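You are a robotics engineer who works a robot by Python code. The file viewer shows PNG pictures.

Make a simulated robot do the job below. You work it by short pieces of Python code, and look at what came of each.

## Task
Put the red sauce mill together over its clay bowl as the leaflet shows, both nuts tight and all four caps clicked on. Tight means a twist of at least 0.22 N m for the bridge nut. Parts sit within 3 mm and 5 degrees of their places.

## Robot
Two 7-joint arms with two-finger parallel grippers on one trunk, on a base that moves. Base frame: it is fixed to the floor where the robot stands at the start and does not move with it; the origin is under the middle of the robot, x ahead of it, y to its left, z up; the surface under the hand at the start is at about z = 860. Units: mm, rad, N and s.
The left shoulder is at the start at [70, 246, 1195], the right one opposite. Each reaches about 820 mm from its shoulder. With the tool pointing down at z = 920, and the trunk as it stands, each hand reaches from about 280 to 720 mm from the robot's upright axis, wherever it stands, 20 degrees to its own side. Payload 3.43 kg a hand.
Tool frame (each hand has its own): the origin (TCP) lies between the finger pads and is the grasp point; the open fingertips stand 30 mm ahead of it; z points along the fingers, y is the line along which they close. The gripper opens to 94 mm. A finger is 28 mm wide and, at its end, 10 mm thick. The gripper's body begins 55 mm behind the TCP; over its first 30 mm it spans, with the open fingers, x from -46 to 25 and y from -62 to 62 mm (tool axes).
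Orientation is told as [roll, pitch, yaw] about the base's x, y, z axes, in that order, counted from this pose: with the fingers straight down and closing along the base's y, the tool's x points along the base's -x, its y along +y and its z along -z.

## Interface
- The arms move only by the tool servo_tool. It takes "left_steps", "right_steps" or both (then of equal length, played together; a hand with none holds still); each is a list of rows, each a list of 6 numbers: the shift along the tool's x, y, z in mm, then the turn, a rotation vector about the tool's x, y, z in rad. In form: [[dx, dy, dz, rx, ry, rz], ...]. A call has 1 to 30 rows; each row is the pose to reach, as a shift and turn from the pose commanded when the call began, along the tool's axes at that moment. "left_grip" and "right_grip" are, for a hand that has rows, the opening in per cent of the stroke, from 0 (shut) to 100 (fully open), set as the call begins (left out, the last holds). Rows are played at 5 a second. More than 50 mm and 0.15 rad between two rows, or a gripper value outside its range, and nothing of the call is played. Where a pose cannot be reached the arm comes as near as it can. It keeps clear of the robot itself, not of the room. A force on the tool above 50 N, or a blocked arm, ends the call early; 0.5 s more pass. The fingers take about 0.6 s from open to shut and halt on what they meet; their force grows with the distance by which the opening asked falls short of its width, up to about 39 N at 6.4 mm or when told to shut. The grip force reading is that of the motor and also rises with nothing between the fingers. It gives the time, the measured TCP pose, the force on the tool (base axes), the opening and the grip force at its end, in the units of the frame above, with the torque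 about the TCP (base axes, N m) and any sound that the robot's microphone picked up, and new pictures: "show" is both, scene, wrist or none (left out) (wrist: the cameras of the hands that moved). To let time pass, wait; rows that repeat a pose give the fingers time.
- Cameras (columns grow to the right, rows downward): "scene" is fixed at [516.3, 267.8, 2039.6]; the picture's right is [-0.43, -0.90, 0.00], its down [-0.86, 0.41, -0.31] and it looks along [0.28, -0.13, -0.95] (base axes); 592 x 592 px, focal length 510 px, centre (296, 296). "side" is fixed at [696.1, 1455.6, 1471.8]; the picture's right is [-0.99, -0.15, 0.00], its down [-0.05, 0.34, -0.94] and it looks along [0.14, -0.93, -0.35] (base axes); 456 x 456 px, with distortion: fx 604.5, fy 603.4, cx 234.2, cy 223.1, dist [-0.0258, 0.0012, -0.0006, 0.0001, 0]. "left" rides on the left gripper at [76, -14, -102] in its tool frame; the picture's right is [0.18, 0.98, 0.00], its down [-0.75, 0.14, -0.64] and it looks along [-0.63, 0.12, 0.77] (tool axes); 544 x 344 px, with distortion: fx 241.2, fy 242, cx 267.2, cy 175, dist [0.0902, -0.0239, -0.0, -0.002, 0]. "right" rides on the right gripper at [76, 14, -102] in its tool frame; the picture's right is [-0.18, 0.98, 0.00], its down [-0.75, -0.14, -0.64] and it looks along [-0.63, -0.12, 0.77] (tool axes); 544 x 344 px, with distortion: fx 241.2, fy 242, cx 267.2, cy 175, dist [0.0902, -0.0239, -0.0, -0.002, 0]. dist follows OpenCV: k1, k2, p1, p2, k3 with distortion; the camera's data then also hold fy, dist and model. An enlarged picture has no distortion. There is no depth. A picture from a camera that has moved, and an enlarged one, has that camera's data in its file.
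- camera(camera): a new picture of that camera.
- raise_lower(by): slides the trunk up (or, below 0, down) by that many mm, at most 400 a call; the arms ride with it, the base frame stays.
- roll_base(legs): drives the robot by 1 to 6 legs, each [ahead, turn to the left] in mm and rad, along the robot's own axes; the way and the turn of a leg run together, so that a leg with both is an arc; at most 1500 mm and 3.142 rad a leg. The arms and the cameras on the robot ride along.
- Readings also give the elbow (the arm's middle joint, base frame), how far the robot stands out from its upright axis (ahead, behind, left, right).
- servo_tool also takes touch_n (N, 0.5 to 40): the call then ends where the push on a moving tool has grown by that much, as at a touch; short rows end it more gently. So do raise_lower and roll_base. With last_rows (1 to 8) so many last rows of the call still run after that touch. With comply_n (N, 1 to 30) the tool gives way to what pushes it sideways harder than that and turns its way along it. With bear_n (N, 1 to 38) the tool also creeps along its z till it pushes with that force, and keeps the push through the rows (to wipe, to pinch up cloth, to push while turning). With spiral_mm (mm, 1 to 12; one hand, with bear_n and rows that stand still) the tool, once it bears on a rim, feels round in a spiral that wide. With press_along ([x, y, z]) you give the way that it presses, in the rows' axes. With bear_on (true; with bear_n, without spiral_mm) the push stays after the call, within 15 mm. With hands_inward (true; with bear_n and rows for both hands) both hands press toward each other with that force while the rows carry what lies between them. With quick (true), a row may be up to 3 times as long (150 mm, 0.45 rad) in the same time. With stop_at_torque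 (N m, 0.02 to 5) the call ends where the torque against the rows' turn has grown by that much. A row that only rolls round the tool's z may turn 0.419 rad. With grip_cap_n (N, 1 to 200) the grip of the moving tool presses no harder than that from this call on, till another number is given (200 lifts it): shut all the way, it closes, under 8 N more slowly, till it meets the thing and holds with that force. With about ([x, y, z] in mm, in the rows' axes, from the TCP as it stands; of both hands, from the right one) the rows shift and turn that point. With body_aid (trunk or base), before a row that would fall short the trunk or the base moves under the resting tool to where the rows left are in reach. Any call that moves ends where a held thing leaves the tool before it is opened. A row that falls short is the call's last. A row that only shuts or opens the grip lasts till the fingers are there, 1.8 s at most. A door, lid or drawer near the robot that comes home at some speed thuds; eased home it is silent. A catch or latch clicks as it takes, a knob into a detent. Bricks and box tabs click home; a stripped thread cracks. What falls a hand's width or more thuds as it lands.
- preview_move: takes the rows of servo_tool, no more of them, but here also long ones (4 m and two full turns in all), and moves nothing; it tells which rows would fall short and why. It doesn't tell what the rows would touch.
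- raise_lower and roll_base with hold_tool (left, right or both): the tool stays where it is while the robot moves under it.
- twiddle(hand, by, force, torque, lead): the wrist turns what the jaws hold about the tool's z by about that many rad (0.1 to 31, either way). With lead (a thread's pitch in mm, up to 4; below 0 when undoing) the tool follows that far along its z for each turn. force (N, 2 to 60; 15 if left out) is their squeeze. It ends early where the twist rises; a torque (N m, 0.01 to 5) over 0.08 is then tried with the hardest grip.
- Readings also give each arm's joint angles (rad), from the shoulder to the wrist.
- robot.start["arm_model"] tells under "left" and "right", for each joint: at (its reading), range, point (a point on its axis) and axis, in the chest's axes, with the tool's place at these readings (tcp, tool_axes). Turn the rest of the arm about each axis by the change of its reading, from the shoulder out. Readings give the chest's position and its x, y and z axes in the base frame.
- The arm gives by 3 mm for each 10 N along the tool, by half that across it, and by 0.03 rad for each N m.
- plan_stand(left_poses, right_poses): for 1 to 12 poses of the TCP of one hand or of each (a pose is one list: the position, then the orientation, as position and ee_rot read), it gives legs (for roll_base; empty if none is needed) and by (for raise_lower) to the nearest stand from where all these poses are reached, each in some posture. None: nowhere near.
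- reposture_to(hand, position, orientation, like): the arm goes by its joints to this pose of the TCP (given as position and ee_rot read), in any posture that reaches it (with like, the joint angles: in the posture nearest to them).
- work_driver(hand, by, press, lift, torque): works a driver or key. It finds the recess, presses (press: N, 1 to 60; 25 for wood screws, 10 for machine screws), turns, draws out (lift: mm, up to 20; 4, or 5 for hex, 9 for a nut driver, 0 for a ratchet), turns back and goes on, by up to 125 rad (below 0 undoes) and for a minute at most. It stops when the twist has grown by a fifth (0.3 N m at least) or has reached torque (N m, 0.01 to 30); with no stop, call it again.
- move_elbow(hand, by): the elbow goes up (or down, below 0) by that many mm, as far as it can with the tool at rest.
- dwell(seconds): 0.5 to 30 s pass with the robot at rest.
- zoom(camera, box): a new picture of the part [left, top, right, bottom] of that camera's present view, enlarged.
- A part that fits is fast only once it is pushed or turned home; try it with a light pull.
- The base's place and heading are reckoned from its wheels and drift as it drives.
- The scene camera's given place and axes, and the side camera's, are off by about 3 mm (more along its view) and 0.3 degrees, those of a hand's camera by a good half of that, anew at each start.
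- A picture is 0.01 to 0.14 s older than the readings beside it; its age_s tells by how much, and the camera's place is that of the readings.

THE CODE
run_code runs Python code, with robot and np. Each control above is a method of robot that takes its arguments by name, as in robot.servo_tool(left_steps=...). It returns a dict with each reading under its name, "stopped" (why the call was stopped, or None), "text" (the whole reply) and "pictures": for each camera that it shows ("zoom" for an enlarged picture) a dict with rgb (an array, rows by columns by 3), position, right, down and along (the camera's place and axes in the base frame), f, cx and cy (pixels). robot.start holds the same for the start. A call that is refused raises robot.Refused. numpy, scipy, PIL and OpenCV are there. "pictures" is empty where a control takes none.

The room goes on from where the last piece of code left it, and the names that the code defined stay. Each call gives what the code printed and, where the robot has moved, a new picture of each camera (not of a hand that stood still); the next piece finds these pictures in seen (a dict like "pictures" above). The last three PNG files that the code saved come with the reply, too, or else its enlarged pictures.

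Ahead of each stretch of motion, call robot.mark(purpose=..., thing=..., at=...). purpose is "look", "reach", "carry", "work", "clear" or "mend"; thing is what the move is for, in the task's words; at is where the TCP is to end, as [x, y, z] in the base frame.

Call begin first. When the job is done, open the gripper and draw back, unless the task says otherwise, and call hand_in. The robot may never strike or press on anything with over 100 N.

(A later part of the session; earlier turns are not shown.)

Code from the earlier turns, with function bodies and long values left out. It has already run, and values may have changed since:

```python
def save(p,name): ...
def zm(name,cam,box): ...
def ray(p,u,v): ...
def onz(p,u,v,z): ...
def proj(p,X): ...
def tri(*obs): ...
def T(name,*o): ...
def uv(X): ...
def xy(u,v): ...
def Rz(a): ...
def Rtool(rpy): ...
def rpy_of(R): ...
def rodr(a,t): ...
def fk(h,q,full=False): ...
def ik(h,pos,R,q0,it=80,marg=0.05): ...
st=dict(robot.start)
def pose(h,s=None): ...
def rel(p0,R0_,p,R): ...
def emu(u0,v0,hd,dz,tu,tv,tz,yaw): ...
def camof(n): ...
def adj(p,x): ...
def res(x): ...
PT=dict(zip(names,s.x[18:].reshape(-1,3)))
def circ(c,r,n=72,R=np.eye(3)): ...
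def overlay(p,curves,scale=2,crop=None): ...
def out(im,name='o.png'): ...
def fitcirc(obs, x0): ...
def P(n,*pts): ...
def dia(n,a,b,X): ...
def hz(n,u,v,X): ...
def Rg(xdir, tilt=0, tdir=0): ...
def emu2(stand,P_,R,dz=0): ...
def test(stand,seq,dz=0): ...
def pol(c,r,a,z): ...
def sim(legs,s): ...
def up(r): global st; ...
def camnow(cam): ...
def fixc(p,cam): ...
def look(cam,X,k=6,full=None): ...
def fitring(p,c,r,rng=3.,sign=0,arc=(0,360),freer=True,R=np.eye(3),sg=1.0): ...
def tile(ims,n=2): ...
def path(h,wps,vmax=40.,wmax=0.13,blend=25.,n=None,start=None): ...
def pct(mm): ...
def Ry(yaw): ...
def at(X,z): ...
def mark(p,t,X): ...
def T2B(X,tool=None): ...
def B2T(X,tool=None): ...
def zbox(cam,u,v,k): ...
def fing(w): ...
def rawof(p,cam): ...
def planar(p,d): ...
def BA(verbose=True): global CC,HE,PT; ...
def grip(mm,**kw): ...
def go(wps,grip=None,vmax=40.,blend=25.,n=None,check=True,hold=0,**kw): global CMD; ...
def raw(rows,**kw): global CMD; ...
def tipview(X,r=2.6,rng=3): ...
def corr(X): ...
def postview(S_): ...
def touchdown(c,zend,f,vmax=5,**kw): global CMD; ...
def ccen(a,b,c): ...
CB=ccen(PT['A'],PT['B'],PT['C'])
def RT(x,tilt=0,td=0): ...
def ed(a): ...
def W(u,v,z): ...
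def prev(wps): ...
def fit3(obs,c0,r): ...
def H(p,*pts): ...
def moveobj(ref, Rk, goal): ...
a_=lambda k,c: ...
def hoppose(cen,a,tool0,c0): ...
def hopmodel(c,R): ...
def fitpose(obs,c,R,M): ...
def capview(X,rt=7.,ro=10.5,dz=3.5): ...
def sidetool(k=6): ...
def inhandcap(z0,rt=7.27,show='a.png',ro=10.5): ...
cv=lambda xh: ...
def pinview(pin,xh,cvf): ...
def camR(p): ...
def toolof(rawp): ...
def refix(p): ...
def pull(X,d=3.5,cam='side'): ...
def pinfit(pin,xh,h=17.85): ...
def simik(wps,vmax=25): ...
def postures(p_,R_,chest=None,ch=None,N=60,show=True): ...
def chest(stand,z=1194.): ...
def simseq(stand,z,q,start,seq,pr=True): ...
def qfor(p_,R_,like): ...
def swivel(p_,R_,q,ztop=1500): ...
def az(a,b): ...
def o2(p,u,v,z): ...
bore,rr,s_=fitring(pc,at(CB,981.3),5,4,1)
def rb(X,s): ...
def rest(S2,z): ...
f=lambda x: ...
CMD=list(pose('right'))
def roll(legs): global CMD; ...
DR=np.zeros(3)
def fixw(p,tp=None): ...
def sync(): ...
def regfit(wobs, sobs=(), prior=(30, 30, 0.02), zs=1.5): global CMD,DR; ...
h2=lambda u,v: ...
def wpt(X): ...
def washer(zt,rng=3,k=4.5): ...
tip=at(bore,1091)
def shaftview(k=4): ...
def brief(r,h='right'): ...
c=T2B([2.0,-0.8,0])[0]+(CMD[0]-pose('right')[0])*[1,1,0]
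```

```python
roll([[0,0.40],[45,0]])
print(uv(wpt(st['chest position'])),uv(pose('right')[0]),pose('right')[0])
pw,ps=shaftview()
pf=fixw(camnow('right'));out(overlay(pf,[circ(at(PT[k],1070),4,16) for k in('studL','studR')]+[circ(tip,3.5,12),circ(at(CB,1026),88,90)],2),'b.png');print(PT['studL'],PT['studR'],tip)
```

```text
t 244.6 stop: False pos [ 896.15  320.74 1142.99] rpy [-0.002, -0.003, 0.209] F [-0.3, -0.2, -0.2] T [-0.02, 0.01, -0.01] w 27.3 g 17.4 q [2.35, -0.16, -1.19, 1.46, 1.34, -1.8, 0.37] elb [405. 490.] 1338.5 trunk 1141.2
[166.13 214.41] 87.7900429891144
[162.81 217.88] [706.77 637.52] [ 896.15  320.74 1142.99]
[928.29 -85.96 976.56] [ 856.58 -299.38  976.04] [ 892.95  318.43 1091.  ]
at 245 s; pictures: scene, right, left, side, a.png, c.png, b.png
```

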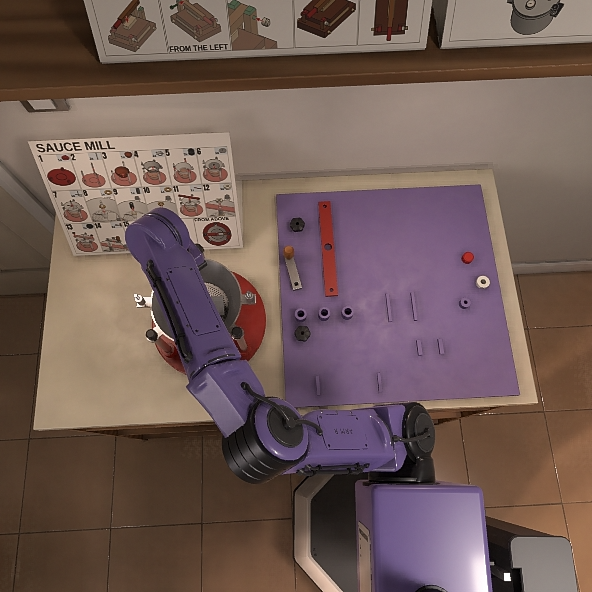

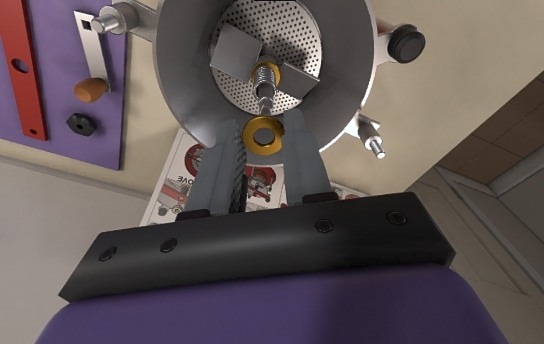

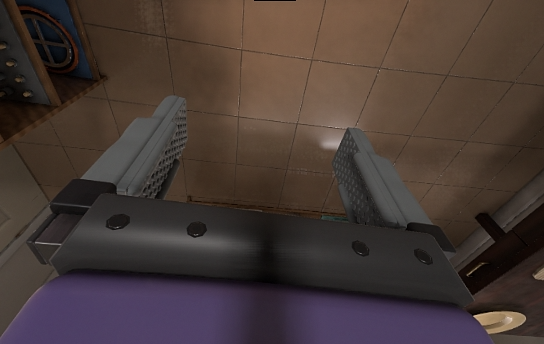

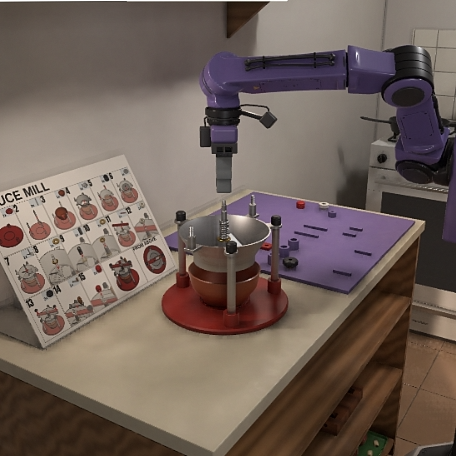

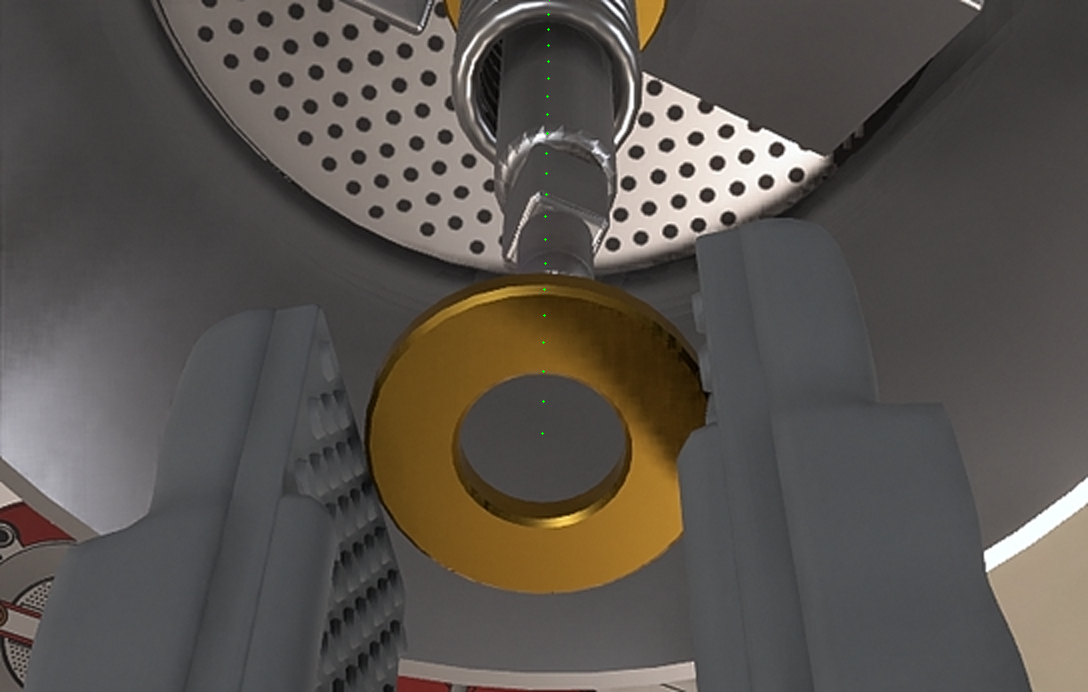

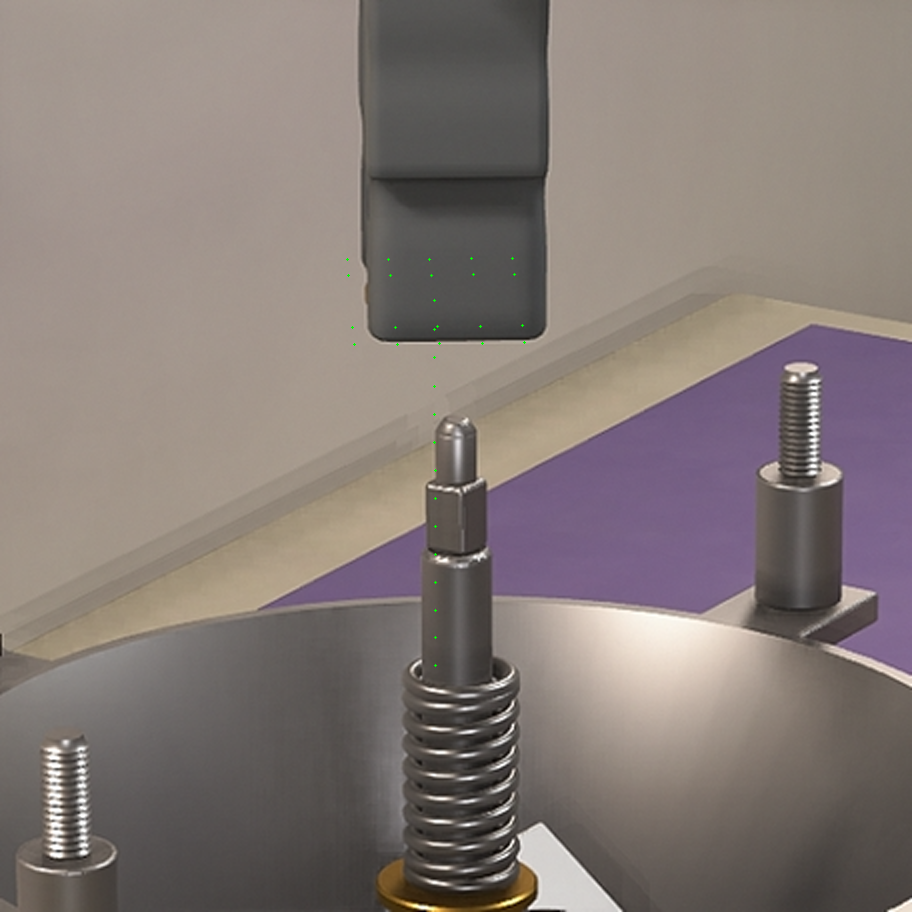

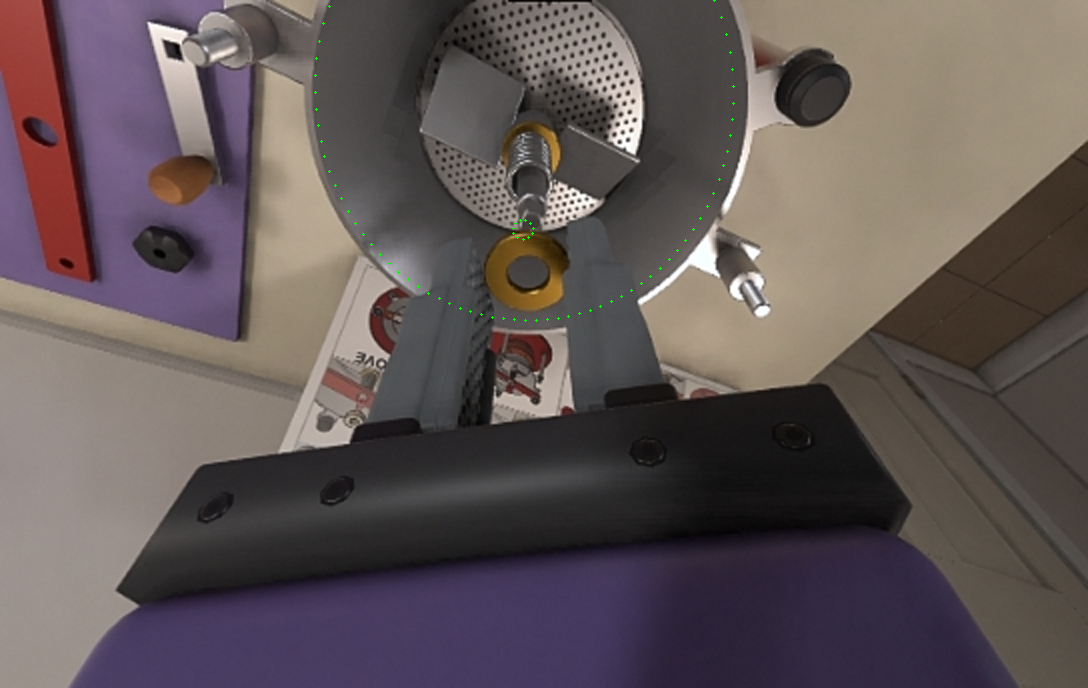

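```python
def shiftDR(d):
    global DR,CMD
    old=pose('right');DR=DR+[d[0],d[1],0];sync();new=pose('right');CMD=[CMD[0]+new[0]-old[0],CMD[1]];print('moved',new[0]-old[0])
al=T2B([0.1,1.0,0])[0]
shiftDR((tip-al)[:2]); print(pose('right')[0],T2B([0.1,1.0,0])[0])
mark('carry','second washer',at(tip,1075))
go([(at(tip,1112),None)],vmax=14)
pw,ps=shaftview()
```

```text
moved [-2.89 -3.27  0.  ]
[ 893.26  317.48 1142.99] [ 892.95  318.43 1142.99]
t 246.2 stop: False pos [ 893.36  316.   1111.86] rpy [-0.003, -0.001, 0.208] F [-0.1, -0.4, 0.8] T [0.0, 0.0, 0.01] w 27.3 g 18.2 q [2.32, -0.17, -1.17, 1.51, 1.34, -1.71, 0.3] elb [399. 496.] 1330.5 trunk 1141.2
   err [ 0.41 -2.43 -0.14] [-0.001, 0.0017, -0.0009]
at 246 s; pictures: scene, right, side, a.png, c.png
```

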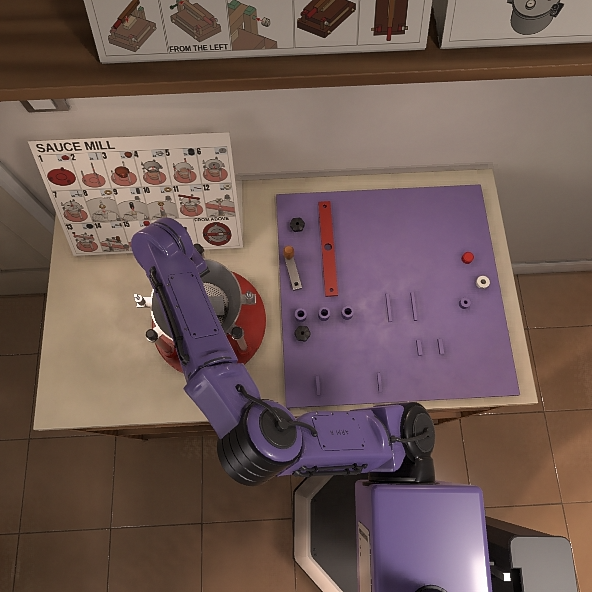

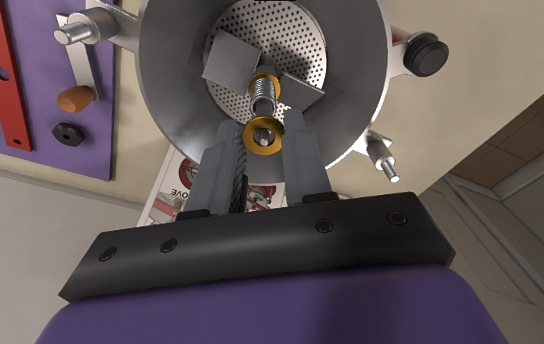

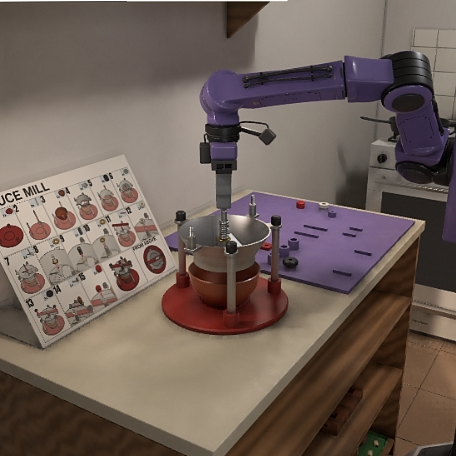

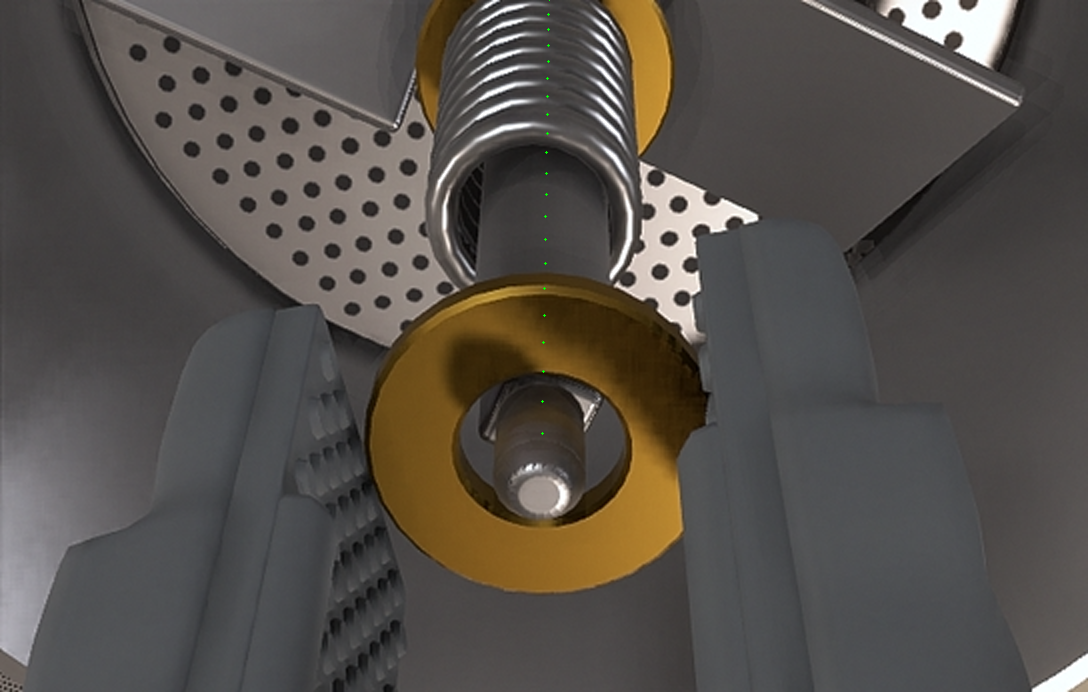

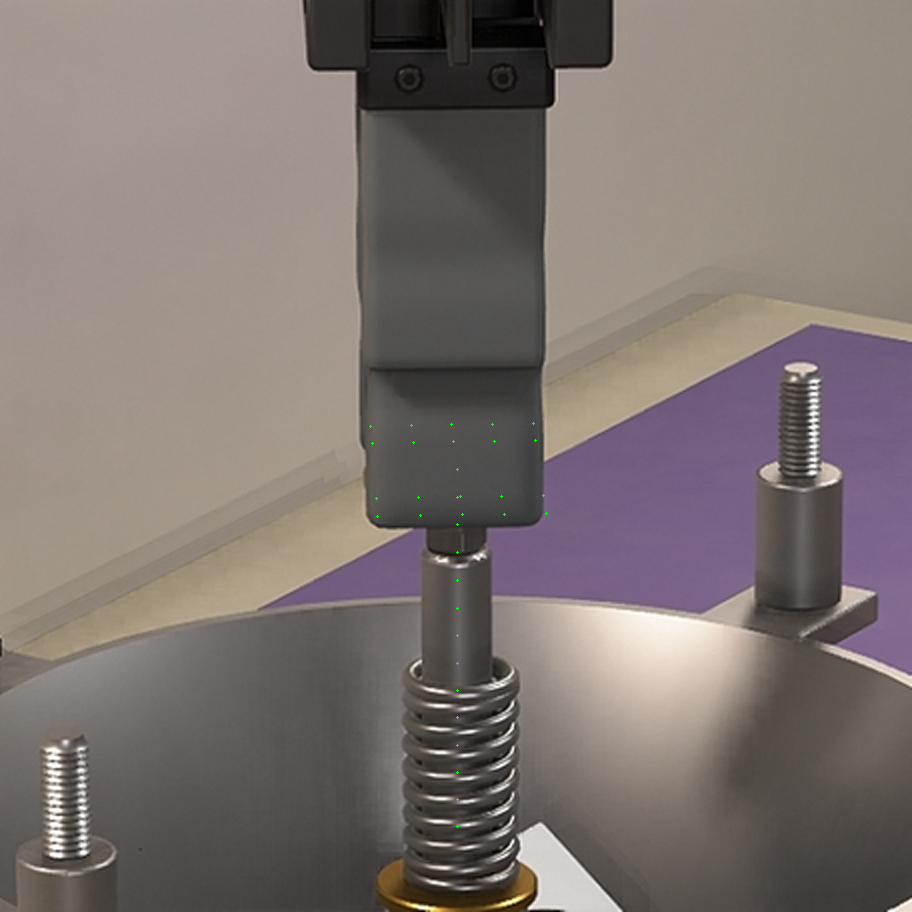

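```python
touchdown(CMD[0]+[0.1,-0.1,0],1072,2.5,vmax=6)
pw,ps=shaftview()
```

```text
t 248.7 stop: True pos [ 892.59  318.34 1078.64] rpy [-0.004, -0.001, 0.207] F [-0.3, -0.1, 0.1] T [-0.04, -0.02, 0.02] w 27.3 g 17.6 q [2.26, -0.18, -1.15, 1.56, 1.36, -1.63, 0.24] elb [397. 504.] 1319.5 trunk 1141.1
   > stopped in row 9 (right hand): the force on the tool changed by as much as was asked; the commanded pose now lies on the row's line, as far along as the tool got
   (cmd rebased)
at 249 s; pictures: scene, right, side, a.png, c.png
```

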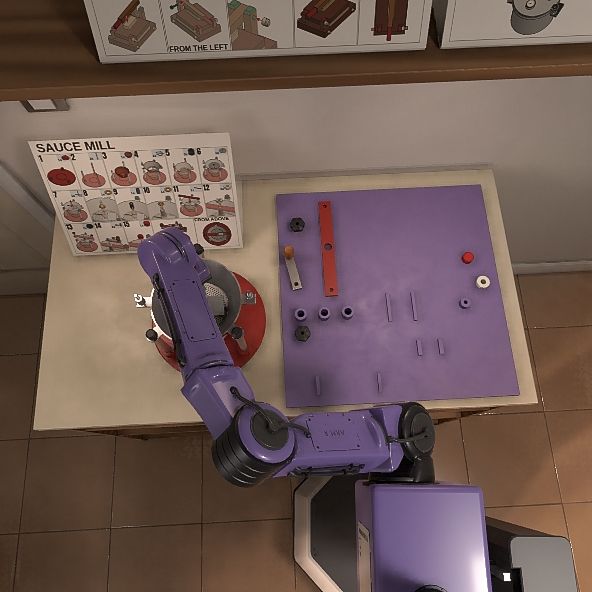

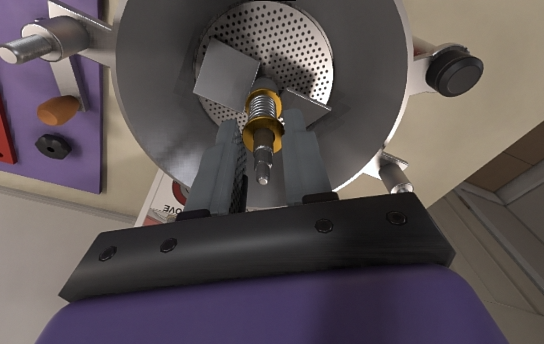

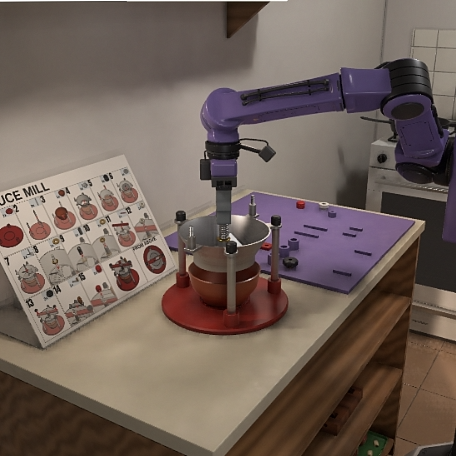

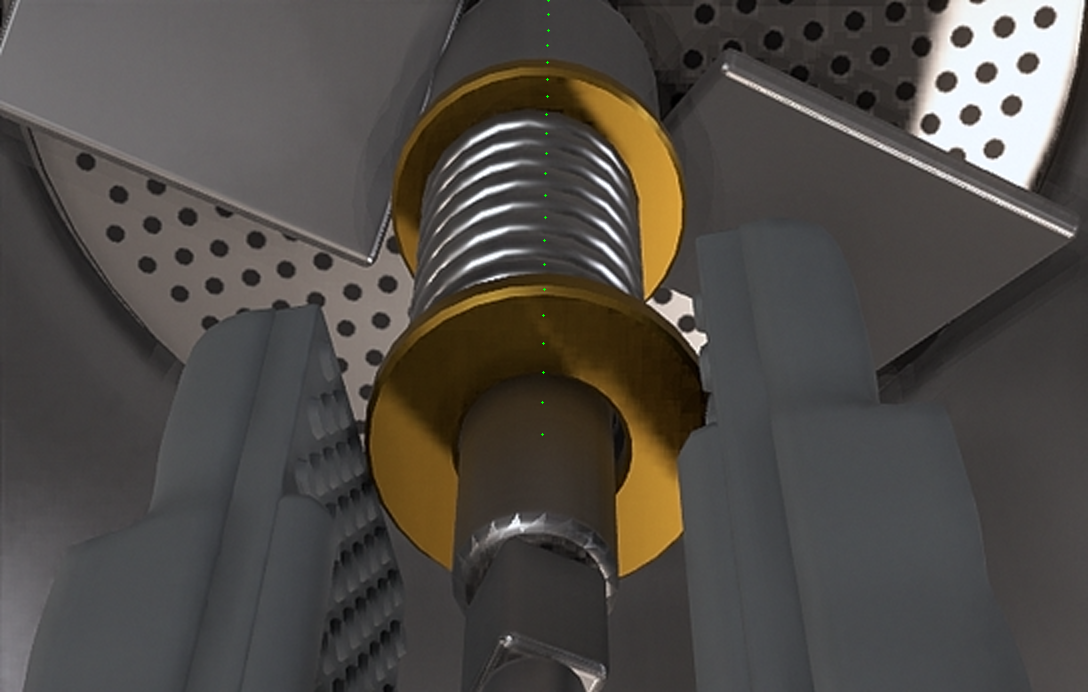

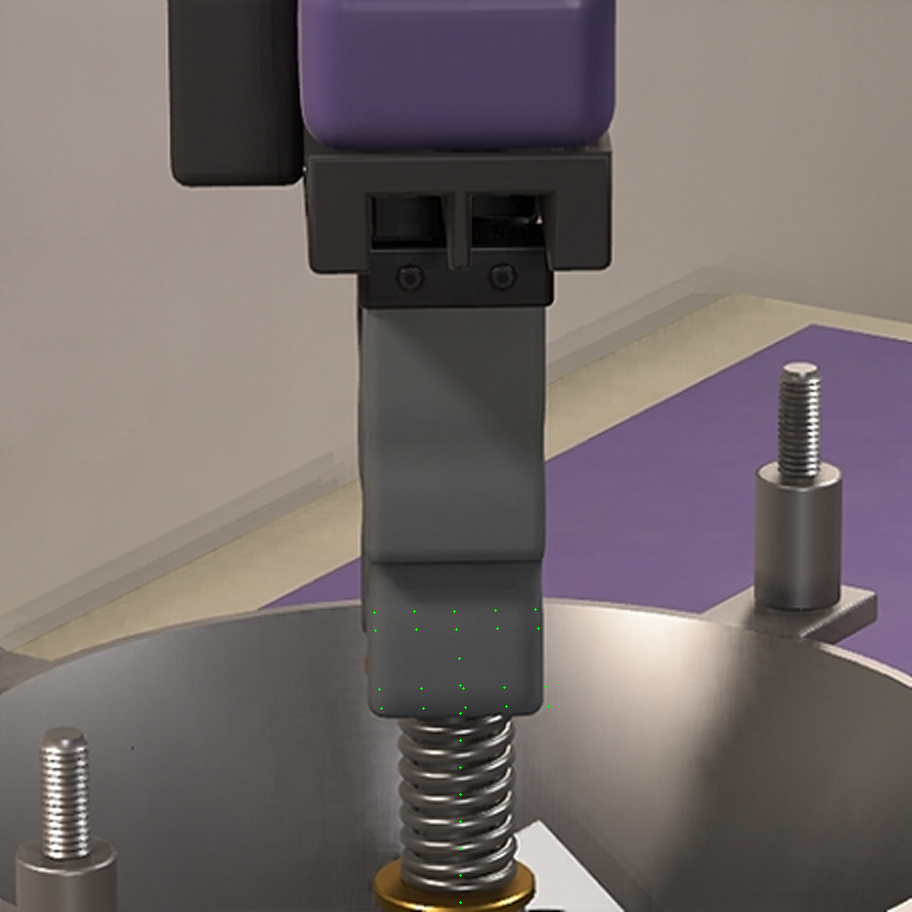

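```python
mark('clear','second washer',at(CMD[0],1135))
grip(46)
go([(at(CMD[0],1135),None)],vmax=30)
pw=look('right',at(bore,1050),3.5);ps=look('side',at(bore,1050),5)
out(overlay(pw,[],2),'a.png');out(overlay(ps,[],2),'b.png')
bm=PT['brM'];print(az(PT['brN'],PT['brF']))
simik([(W(790,440,1130),RT(200)),(W(860,355,1010),RT(184)),(at(bm,935),RT(180))])
```

```text
t 249.2 stop: False pos [ 892.59  318.56 1078.34] rpy [-0.004, -0.001, 0.208] F [0.4, 0.0, -0.1] T [0.04, -0.02, -0.01] w 46.1 g 0.0 q [2.26, -0.18, -1.15, 1.56, 1.36, -1.63, 0.24] elb [397. 504.] 1319.5 trunk 1141.2
t 250.5 stop: False pos [ 892.4   316.65 1135.38] rpy [-0.004, -0.001, 0.207] F [-0.1, -0.6, 0.4] T [0.02, 0.0, -0.01] w 46.1 g 0.1 q [2.35, -0.16, -1.18, 1.47, 1.33, -1.77, 0.35] elb [399. 490.] 1336.3 trunk 1141.1
   err [-0.65 -1.68  0.38] [-0.0027, 0.0015, -0.002]
-0.09252362515164268
[721. 598.] 1134 [ 2.38 -0.16 -1.25  1.59  1.3  -1.74  0.27] 0.0 [405. 484.] 1344
[740. 555.] 1133 [ 2.4  -0.13 -1.32  1.66  1.28 -1.71  0.19] 0.0 [414. 478.] 1350
[759. 511.] 1132 [ 2.41 -0.09 -1.39  1.71  1.25 -1.68  0.13] 0.0 [427. 472.] 1355
[778. 468.] 1131 [ 2.43 -0.03 -1.46  1.74  1.22 -1.66  0.06] 0.0 [444. 466.] 1359
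[797. 431.] 1117 [ 2.43  0.05 -1.51  1.76  1.21 -1.62  0.01] 0.0 [467. 463.] 1358
[818. 406.] 1083 [ 2.39  0.15 -1.52  1.76  1.22 -1.53 -0.04] 0.0 [496. 465.] 1347
[838. 382.] 1047 [ 2.36  0.27 -1.52  1.75  1.24 -1.45 -0.07] 0.0 [527. 463.] 1333
[857. 358.] 1011 [ 2.33  0.39 -1.5   1.71  1.27 -1.37 -0.08] 0.0 [558. 458.] 1316
[868. 346.] 968 [ 2.28  0.48 -1.45  1.69  1.3  -1.28 -0.12] 0.0 [583. 455.] 1297
[874. 339.] 935 [ 2.24  0.55 -1.4   1.67  1.31 -1.22 -0.14] 0.1 [599. 452.] 1281
at 251 s; pictures: scene, right, side, a.png, b.png
```

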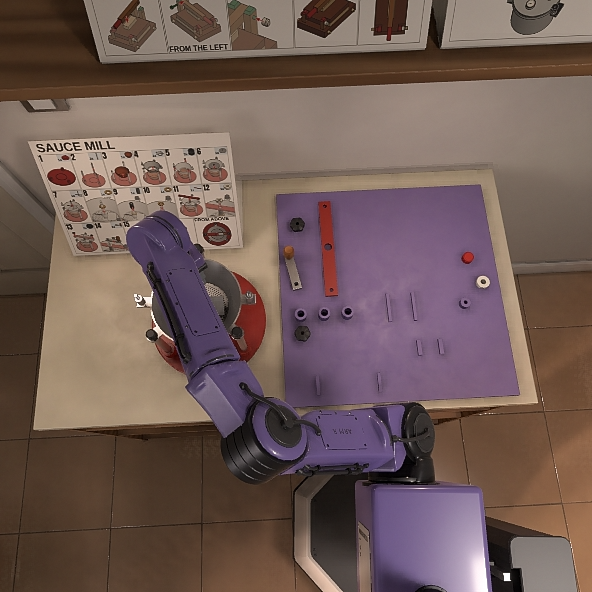

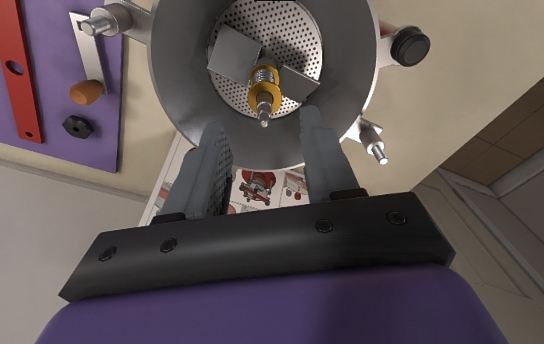

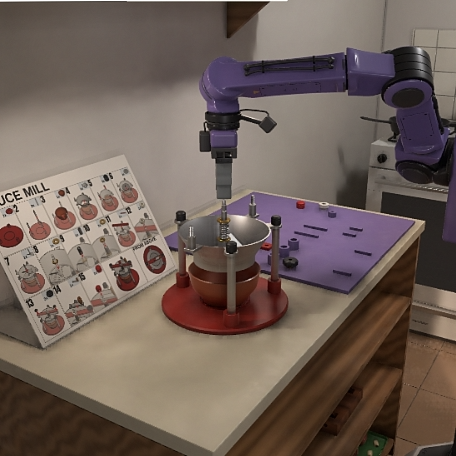

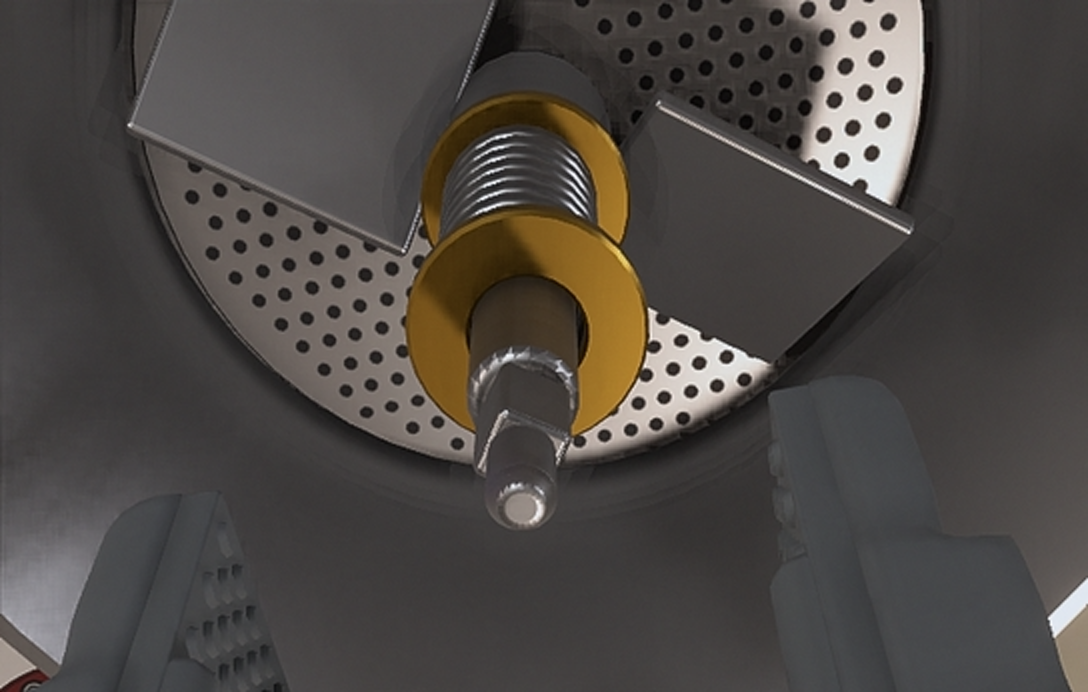

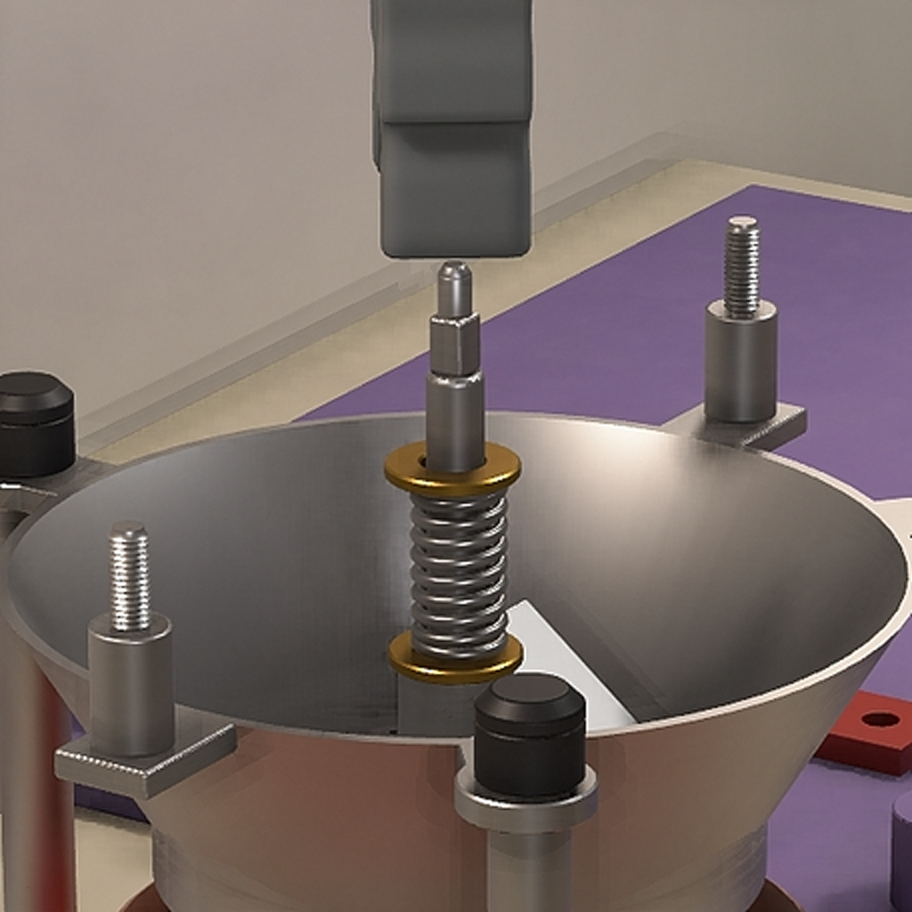

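```python
SR=W(700,521,1070);SL=W(706,746,1070)
ims=[];PS={}
for nm,X in(('R',SR),('L',SL)):
    for cam in('scene','side','right'):
        p=look(cam,X,6);c,rr,s_=fitring(p,X,3.0,4,0);PS[nm,cam]=(p,c);print(nm,cam,uv(c),round(rr,2),round(s_,2))
        w=proj(p,X).astype(int);im=overlay(p,[circ(c,rr,10)],4);x0=max(0,w[0]*4-200);y0=max(0,w[1]*4-200);ims.append(im[y0:y0+400,x0:x0+400])
out(tile(ims,3),'a.png')
```

```text
R scene [695.43 521.56] 3.08 0.58
R side [702.06 520.84] 3.09 0.88
R right [701.39 518.03] 3.02 0.86
L scene [706.74 746.82] 3.02 0.96
L side [703.7 750.7] 3.29 0.64
L right [707.66 744.71] 3.04 0.92
at 251 s; pictures: a.png
```

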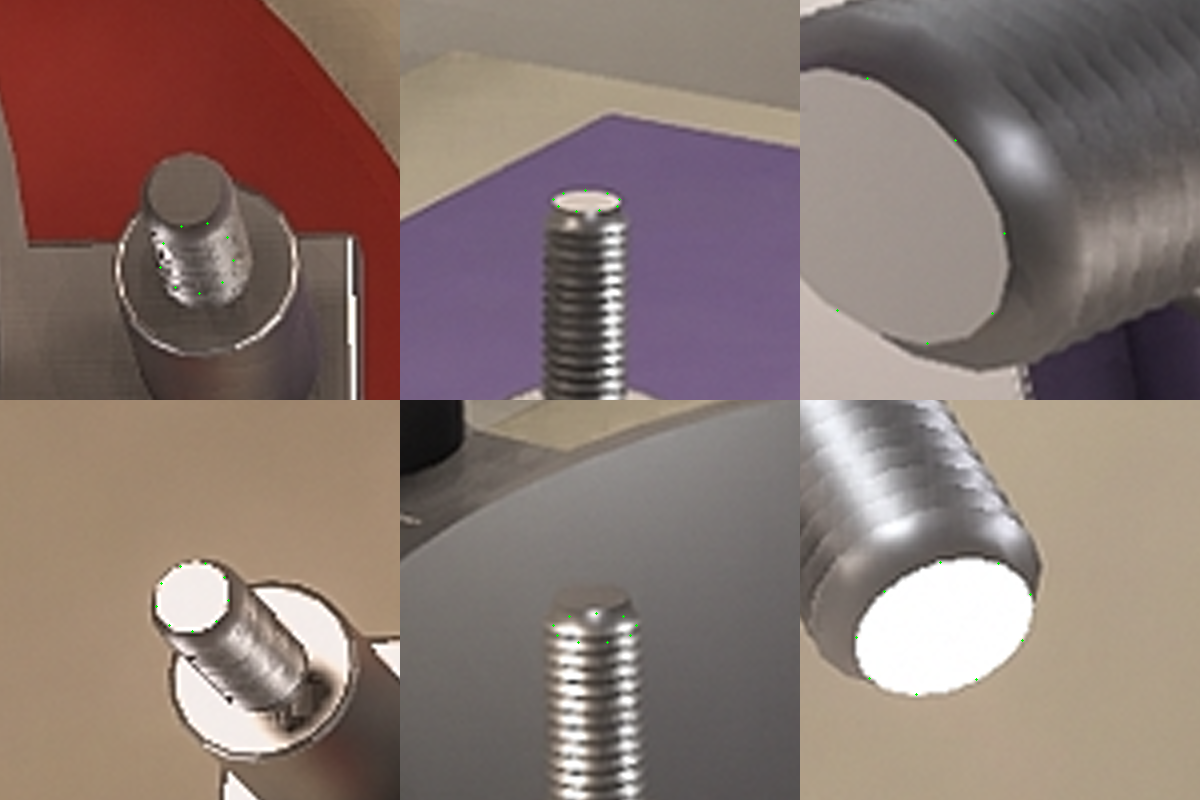

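```python
SR=W(701.1,521.9,1070);SL=W(706.6,746.8,1070)
mark('reach','bridge',at(bm,899))
go([(W(790,440,1130),RT(200)),(W(860,355,1010),RT(184)),(at(bm,930),RT(180))],vmax=42)
z=pose('right')[0][2]-1.5-874.3;tR=pose('right')[1]
p=look('right',T2B([0,0,z])[0],2);c,rr,s_=fitring(p,T2B([0,0,z])[0],9.65,5,0);print(B2T(c),rr,s_,uv(c))
ed=[T2B([[x,y,z] for x in range(-120,80,6)])+(c-T2B([0,0,z])[0]) for y in(-15,15)]
out(overlay(p,[circ(c,rr,24)]+ed,2),'a.png')
```

```text
t 253.7 stop: False pos [935.35 -19.38 928.58] rpy [0.0, -0.002, -0.392] F [-0.7, -0.4, 0.6] T [-0.03, -0.01, -0.02] w 46.1 g 0.1 q [2.21, 0.54, -1.36, 1.65, 1.33, -1.22, -0.13] elb [593. 459.] 1276.2 trunk 1141.0
   err [-1.93 -0.09 -1.42] [-0.0006, -0.0018, -0.0014]
[-0.   -0.71 52.78] 9.523764307321885 0.8243891375164855 [872.51 337.18]
at 254 s; pictures: scene, right, side, a.png
```

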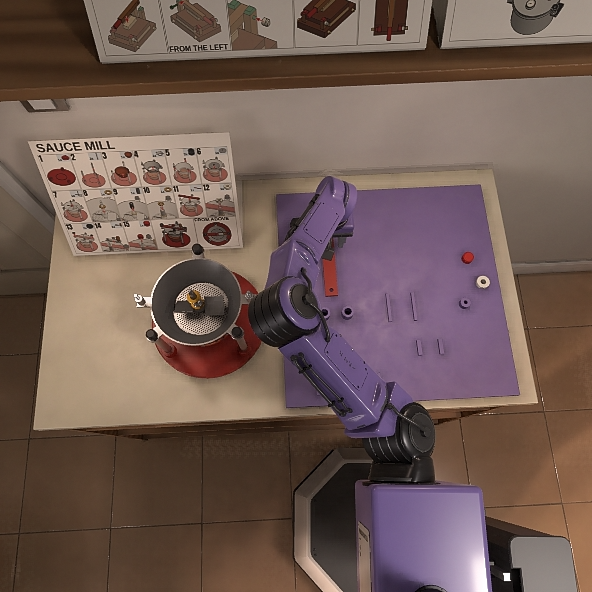

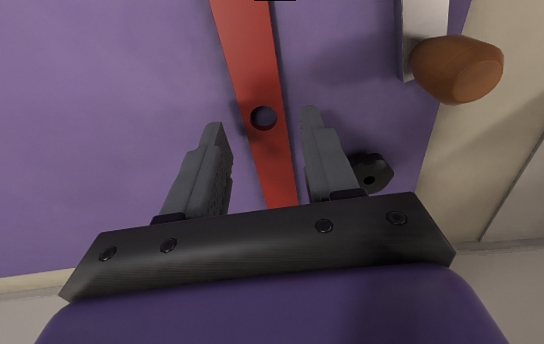

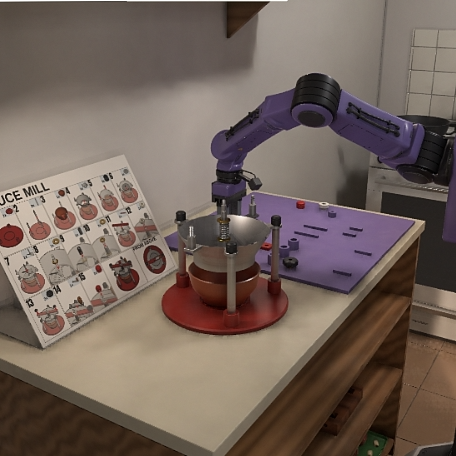

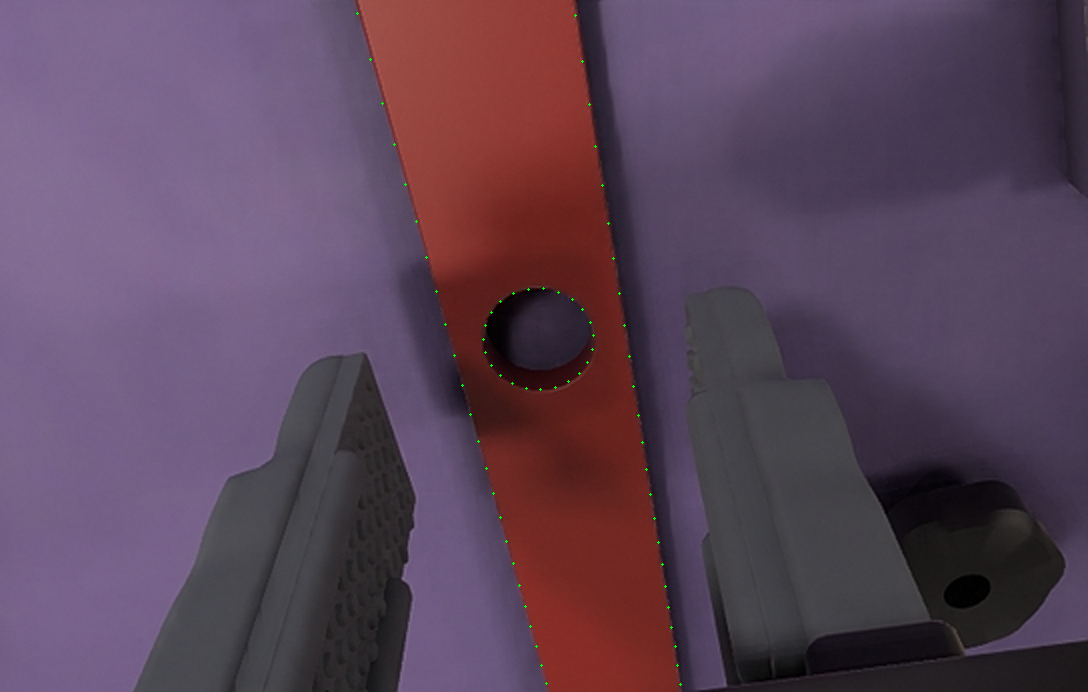

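```python
c2=corr(c)
touchdown(c2,899.5,3,vmax=8)
grip(0,grip_cap_n=200)
def bridgeview(z=23.5,k=2):
    tR=pose('right')[1];p=look('right',T2B([0,0,z])[0],k);c,rr,s_=fitring(p,T2B([0,0,z])[0],9.6,3,0,R=tR);print('hole',B2T(c),round(rr,2),round(s_,2))
    ed=[T2B([[x,y,z] for x in range(-120,80,6)])+(c-T2B([0,0,z])[0]) for y in(-15,15)]
    out(overlay(p,[circ(c,rr,24,tR)]+ed,2),'a.png');return p,c
pb,cb=bridgeview(pose('right')[0][2]-1.5-874.3)
```

```text
t 256.1 stop: True pos [936.21 -19.55 900.47] rpy [0.001, -0.001, -0.392] F [0.8, -0.3, 0.5] T [-0.01, 0.02, 0.03] w 46.1 g 0.2 q [2.17, 0.59, -1.3, 1.64, 1.34, -1.15, -0.16] elb [606. 459.] 1262.6 trunk 1140.9
   > stopped in row 6 (right hand): the force on the tool changed by as much as was asked; the commanded pose now lies on the row's line, as far along as the tool got
   (cmd rebased)
t 256.9 stop: False pos [936.91 -21.49 900.11] rpy [0.0, -0.001, -0.392] F [-1.1, -0.3, -0.6] T [-0.05, -0.19, 0.01] w 29.7 g 38.9 q [2.17, 0.59, -1.3, 1.64, 1.34, -1.15, -0.16] elb [605. 456.] 1260.3 trunk 1141.0
hole [ 0.75 -0.12 24.31] 9.45 0.65
at 257 s; pictures: scene, right, side, a.png
```

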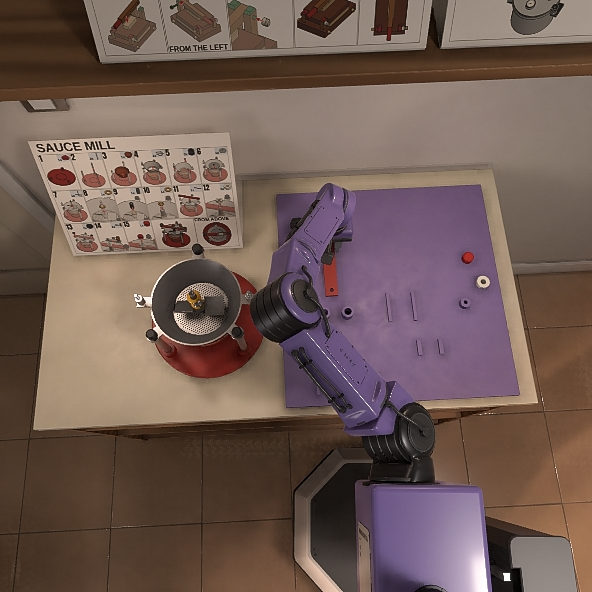

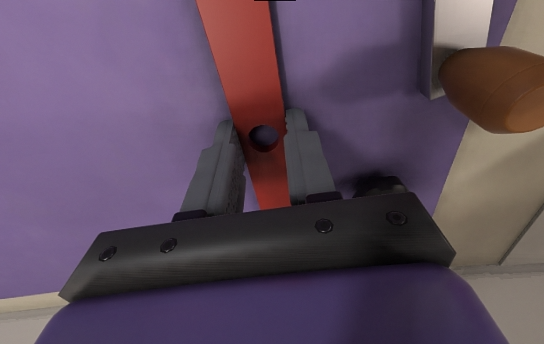

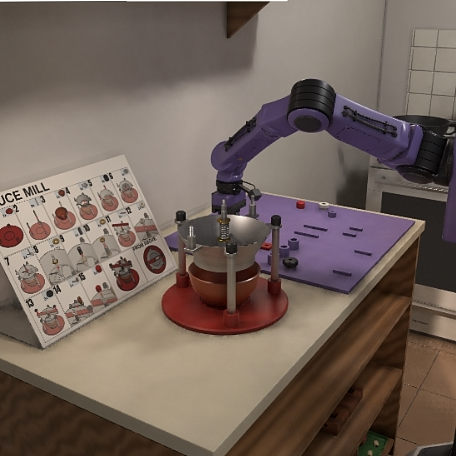

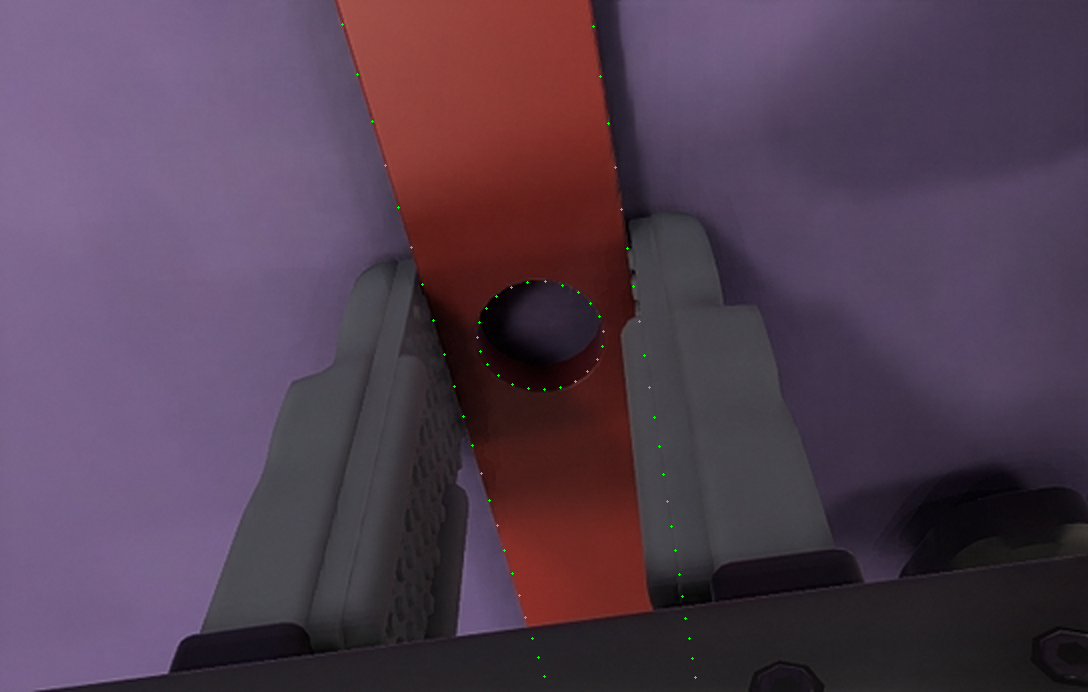

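```python
MID=(SR+SL)/2;print(MID,tip)
wp=[(at(CMD[0],960),None),(W(835,380,1110),RT(203)),(W(780,480,1152),RT(235)),(at(MID,1136),RT(268.55))]
simik(wp)
mark('carry','bridge',at(MID,1082))
go(wp,vmax=36)
pb,cb=bridgeview(23)
ps=look('side',at(MID,1085),3);pc=look('scene',at(MID,1090),3.6)
out(overlay(ps,[],2),'b.png');out(overlay(pc,[],2),'c.png')
```

```text
[ 892.24  318.92 1070.  ] [ 892.95  318.43 1091.  ]
[874. 338.] 945 [ 2.25  0.54 -1.42  1.67  1.32 -1.25 -0.13] 0.0 [595. 453.] 1284
[865. 348.] 997 [ 2.31  0.43 -1.5   1.7   1.28 -1.35 -0.14] 0.0 [570. 456.] 1308
[851. 362.] 1047 [ 2.37  0.33 -1.55  1.71  1.24 -1.46 -0.17] 0.0 [543. 456.] 1330
[838. 377.] 1097 [ 2.43  0.23 -1.59  1.69  1.21 -1.57 -0.19] 0.0 [517. 451.] 1350
[817. 413.] 1124 [ 2.46  0.12 -1.54  1.69  1.19 -1.63 -0.28] 0.0 [487. 453.] 1360
[792. 457.] 1143 [ 2.47  0.02 -1.47  1.68  1.18 -1.68 -0.37] 0.0 [458. 455.] 1366
[768. 504.] 1150 [ 2.48 -0.05 -1.38  1.66  1.19 -1.71 -0.45] 0.0 [437. 459.] 1366
[745. 552.] 1145 [ 2.46 -0.1  -1.29  1.63  1.21 -1.71 -0.51] 0.0 [421. 466.] 1361
[721. 600.] 1140 [ 2.43 -0.14 -1.2   1.57  1.23 -1.72 -0.56] 0.0 [411. 473.] 1355
[704. 634.] 1136 [ 2.41 -0.15 -1.14  1.51  1.25 -1.73 -0.59] 0.1 [407. 479.] 1349
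t 261.0 stop: False pos [ 890.15  319.14 1136.45] rpy [-0.002, 0.001, 1.158] F [0.2, 0.2, -1.0] T [-0.01, 0.01, 0.01] w 29.7 g 38.8 q [2.42, -0.14, -1.09, 1.48, 1.22, -1.72, -0.57] elb [408. 478.] 1350.3 trunk 1141.5
   err [-2.09  0.22  0.45] [-0.002, -0.001, 0.0027]
hole [ 1.43 -0.14 23.  ] 9.77 0.78
at 261 s; pictures: scene, right, side, a.png, b.png, c.png
```

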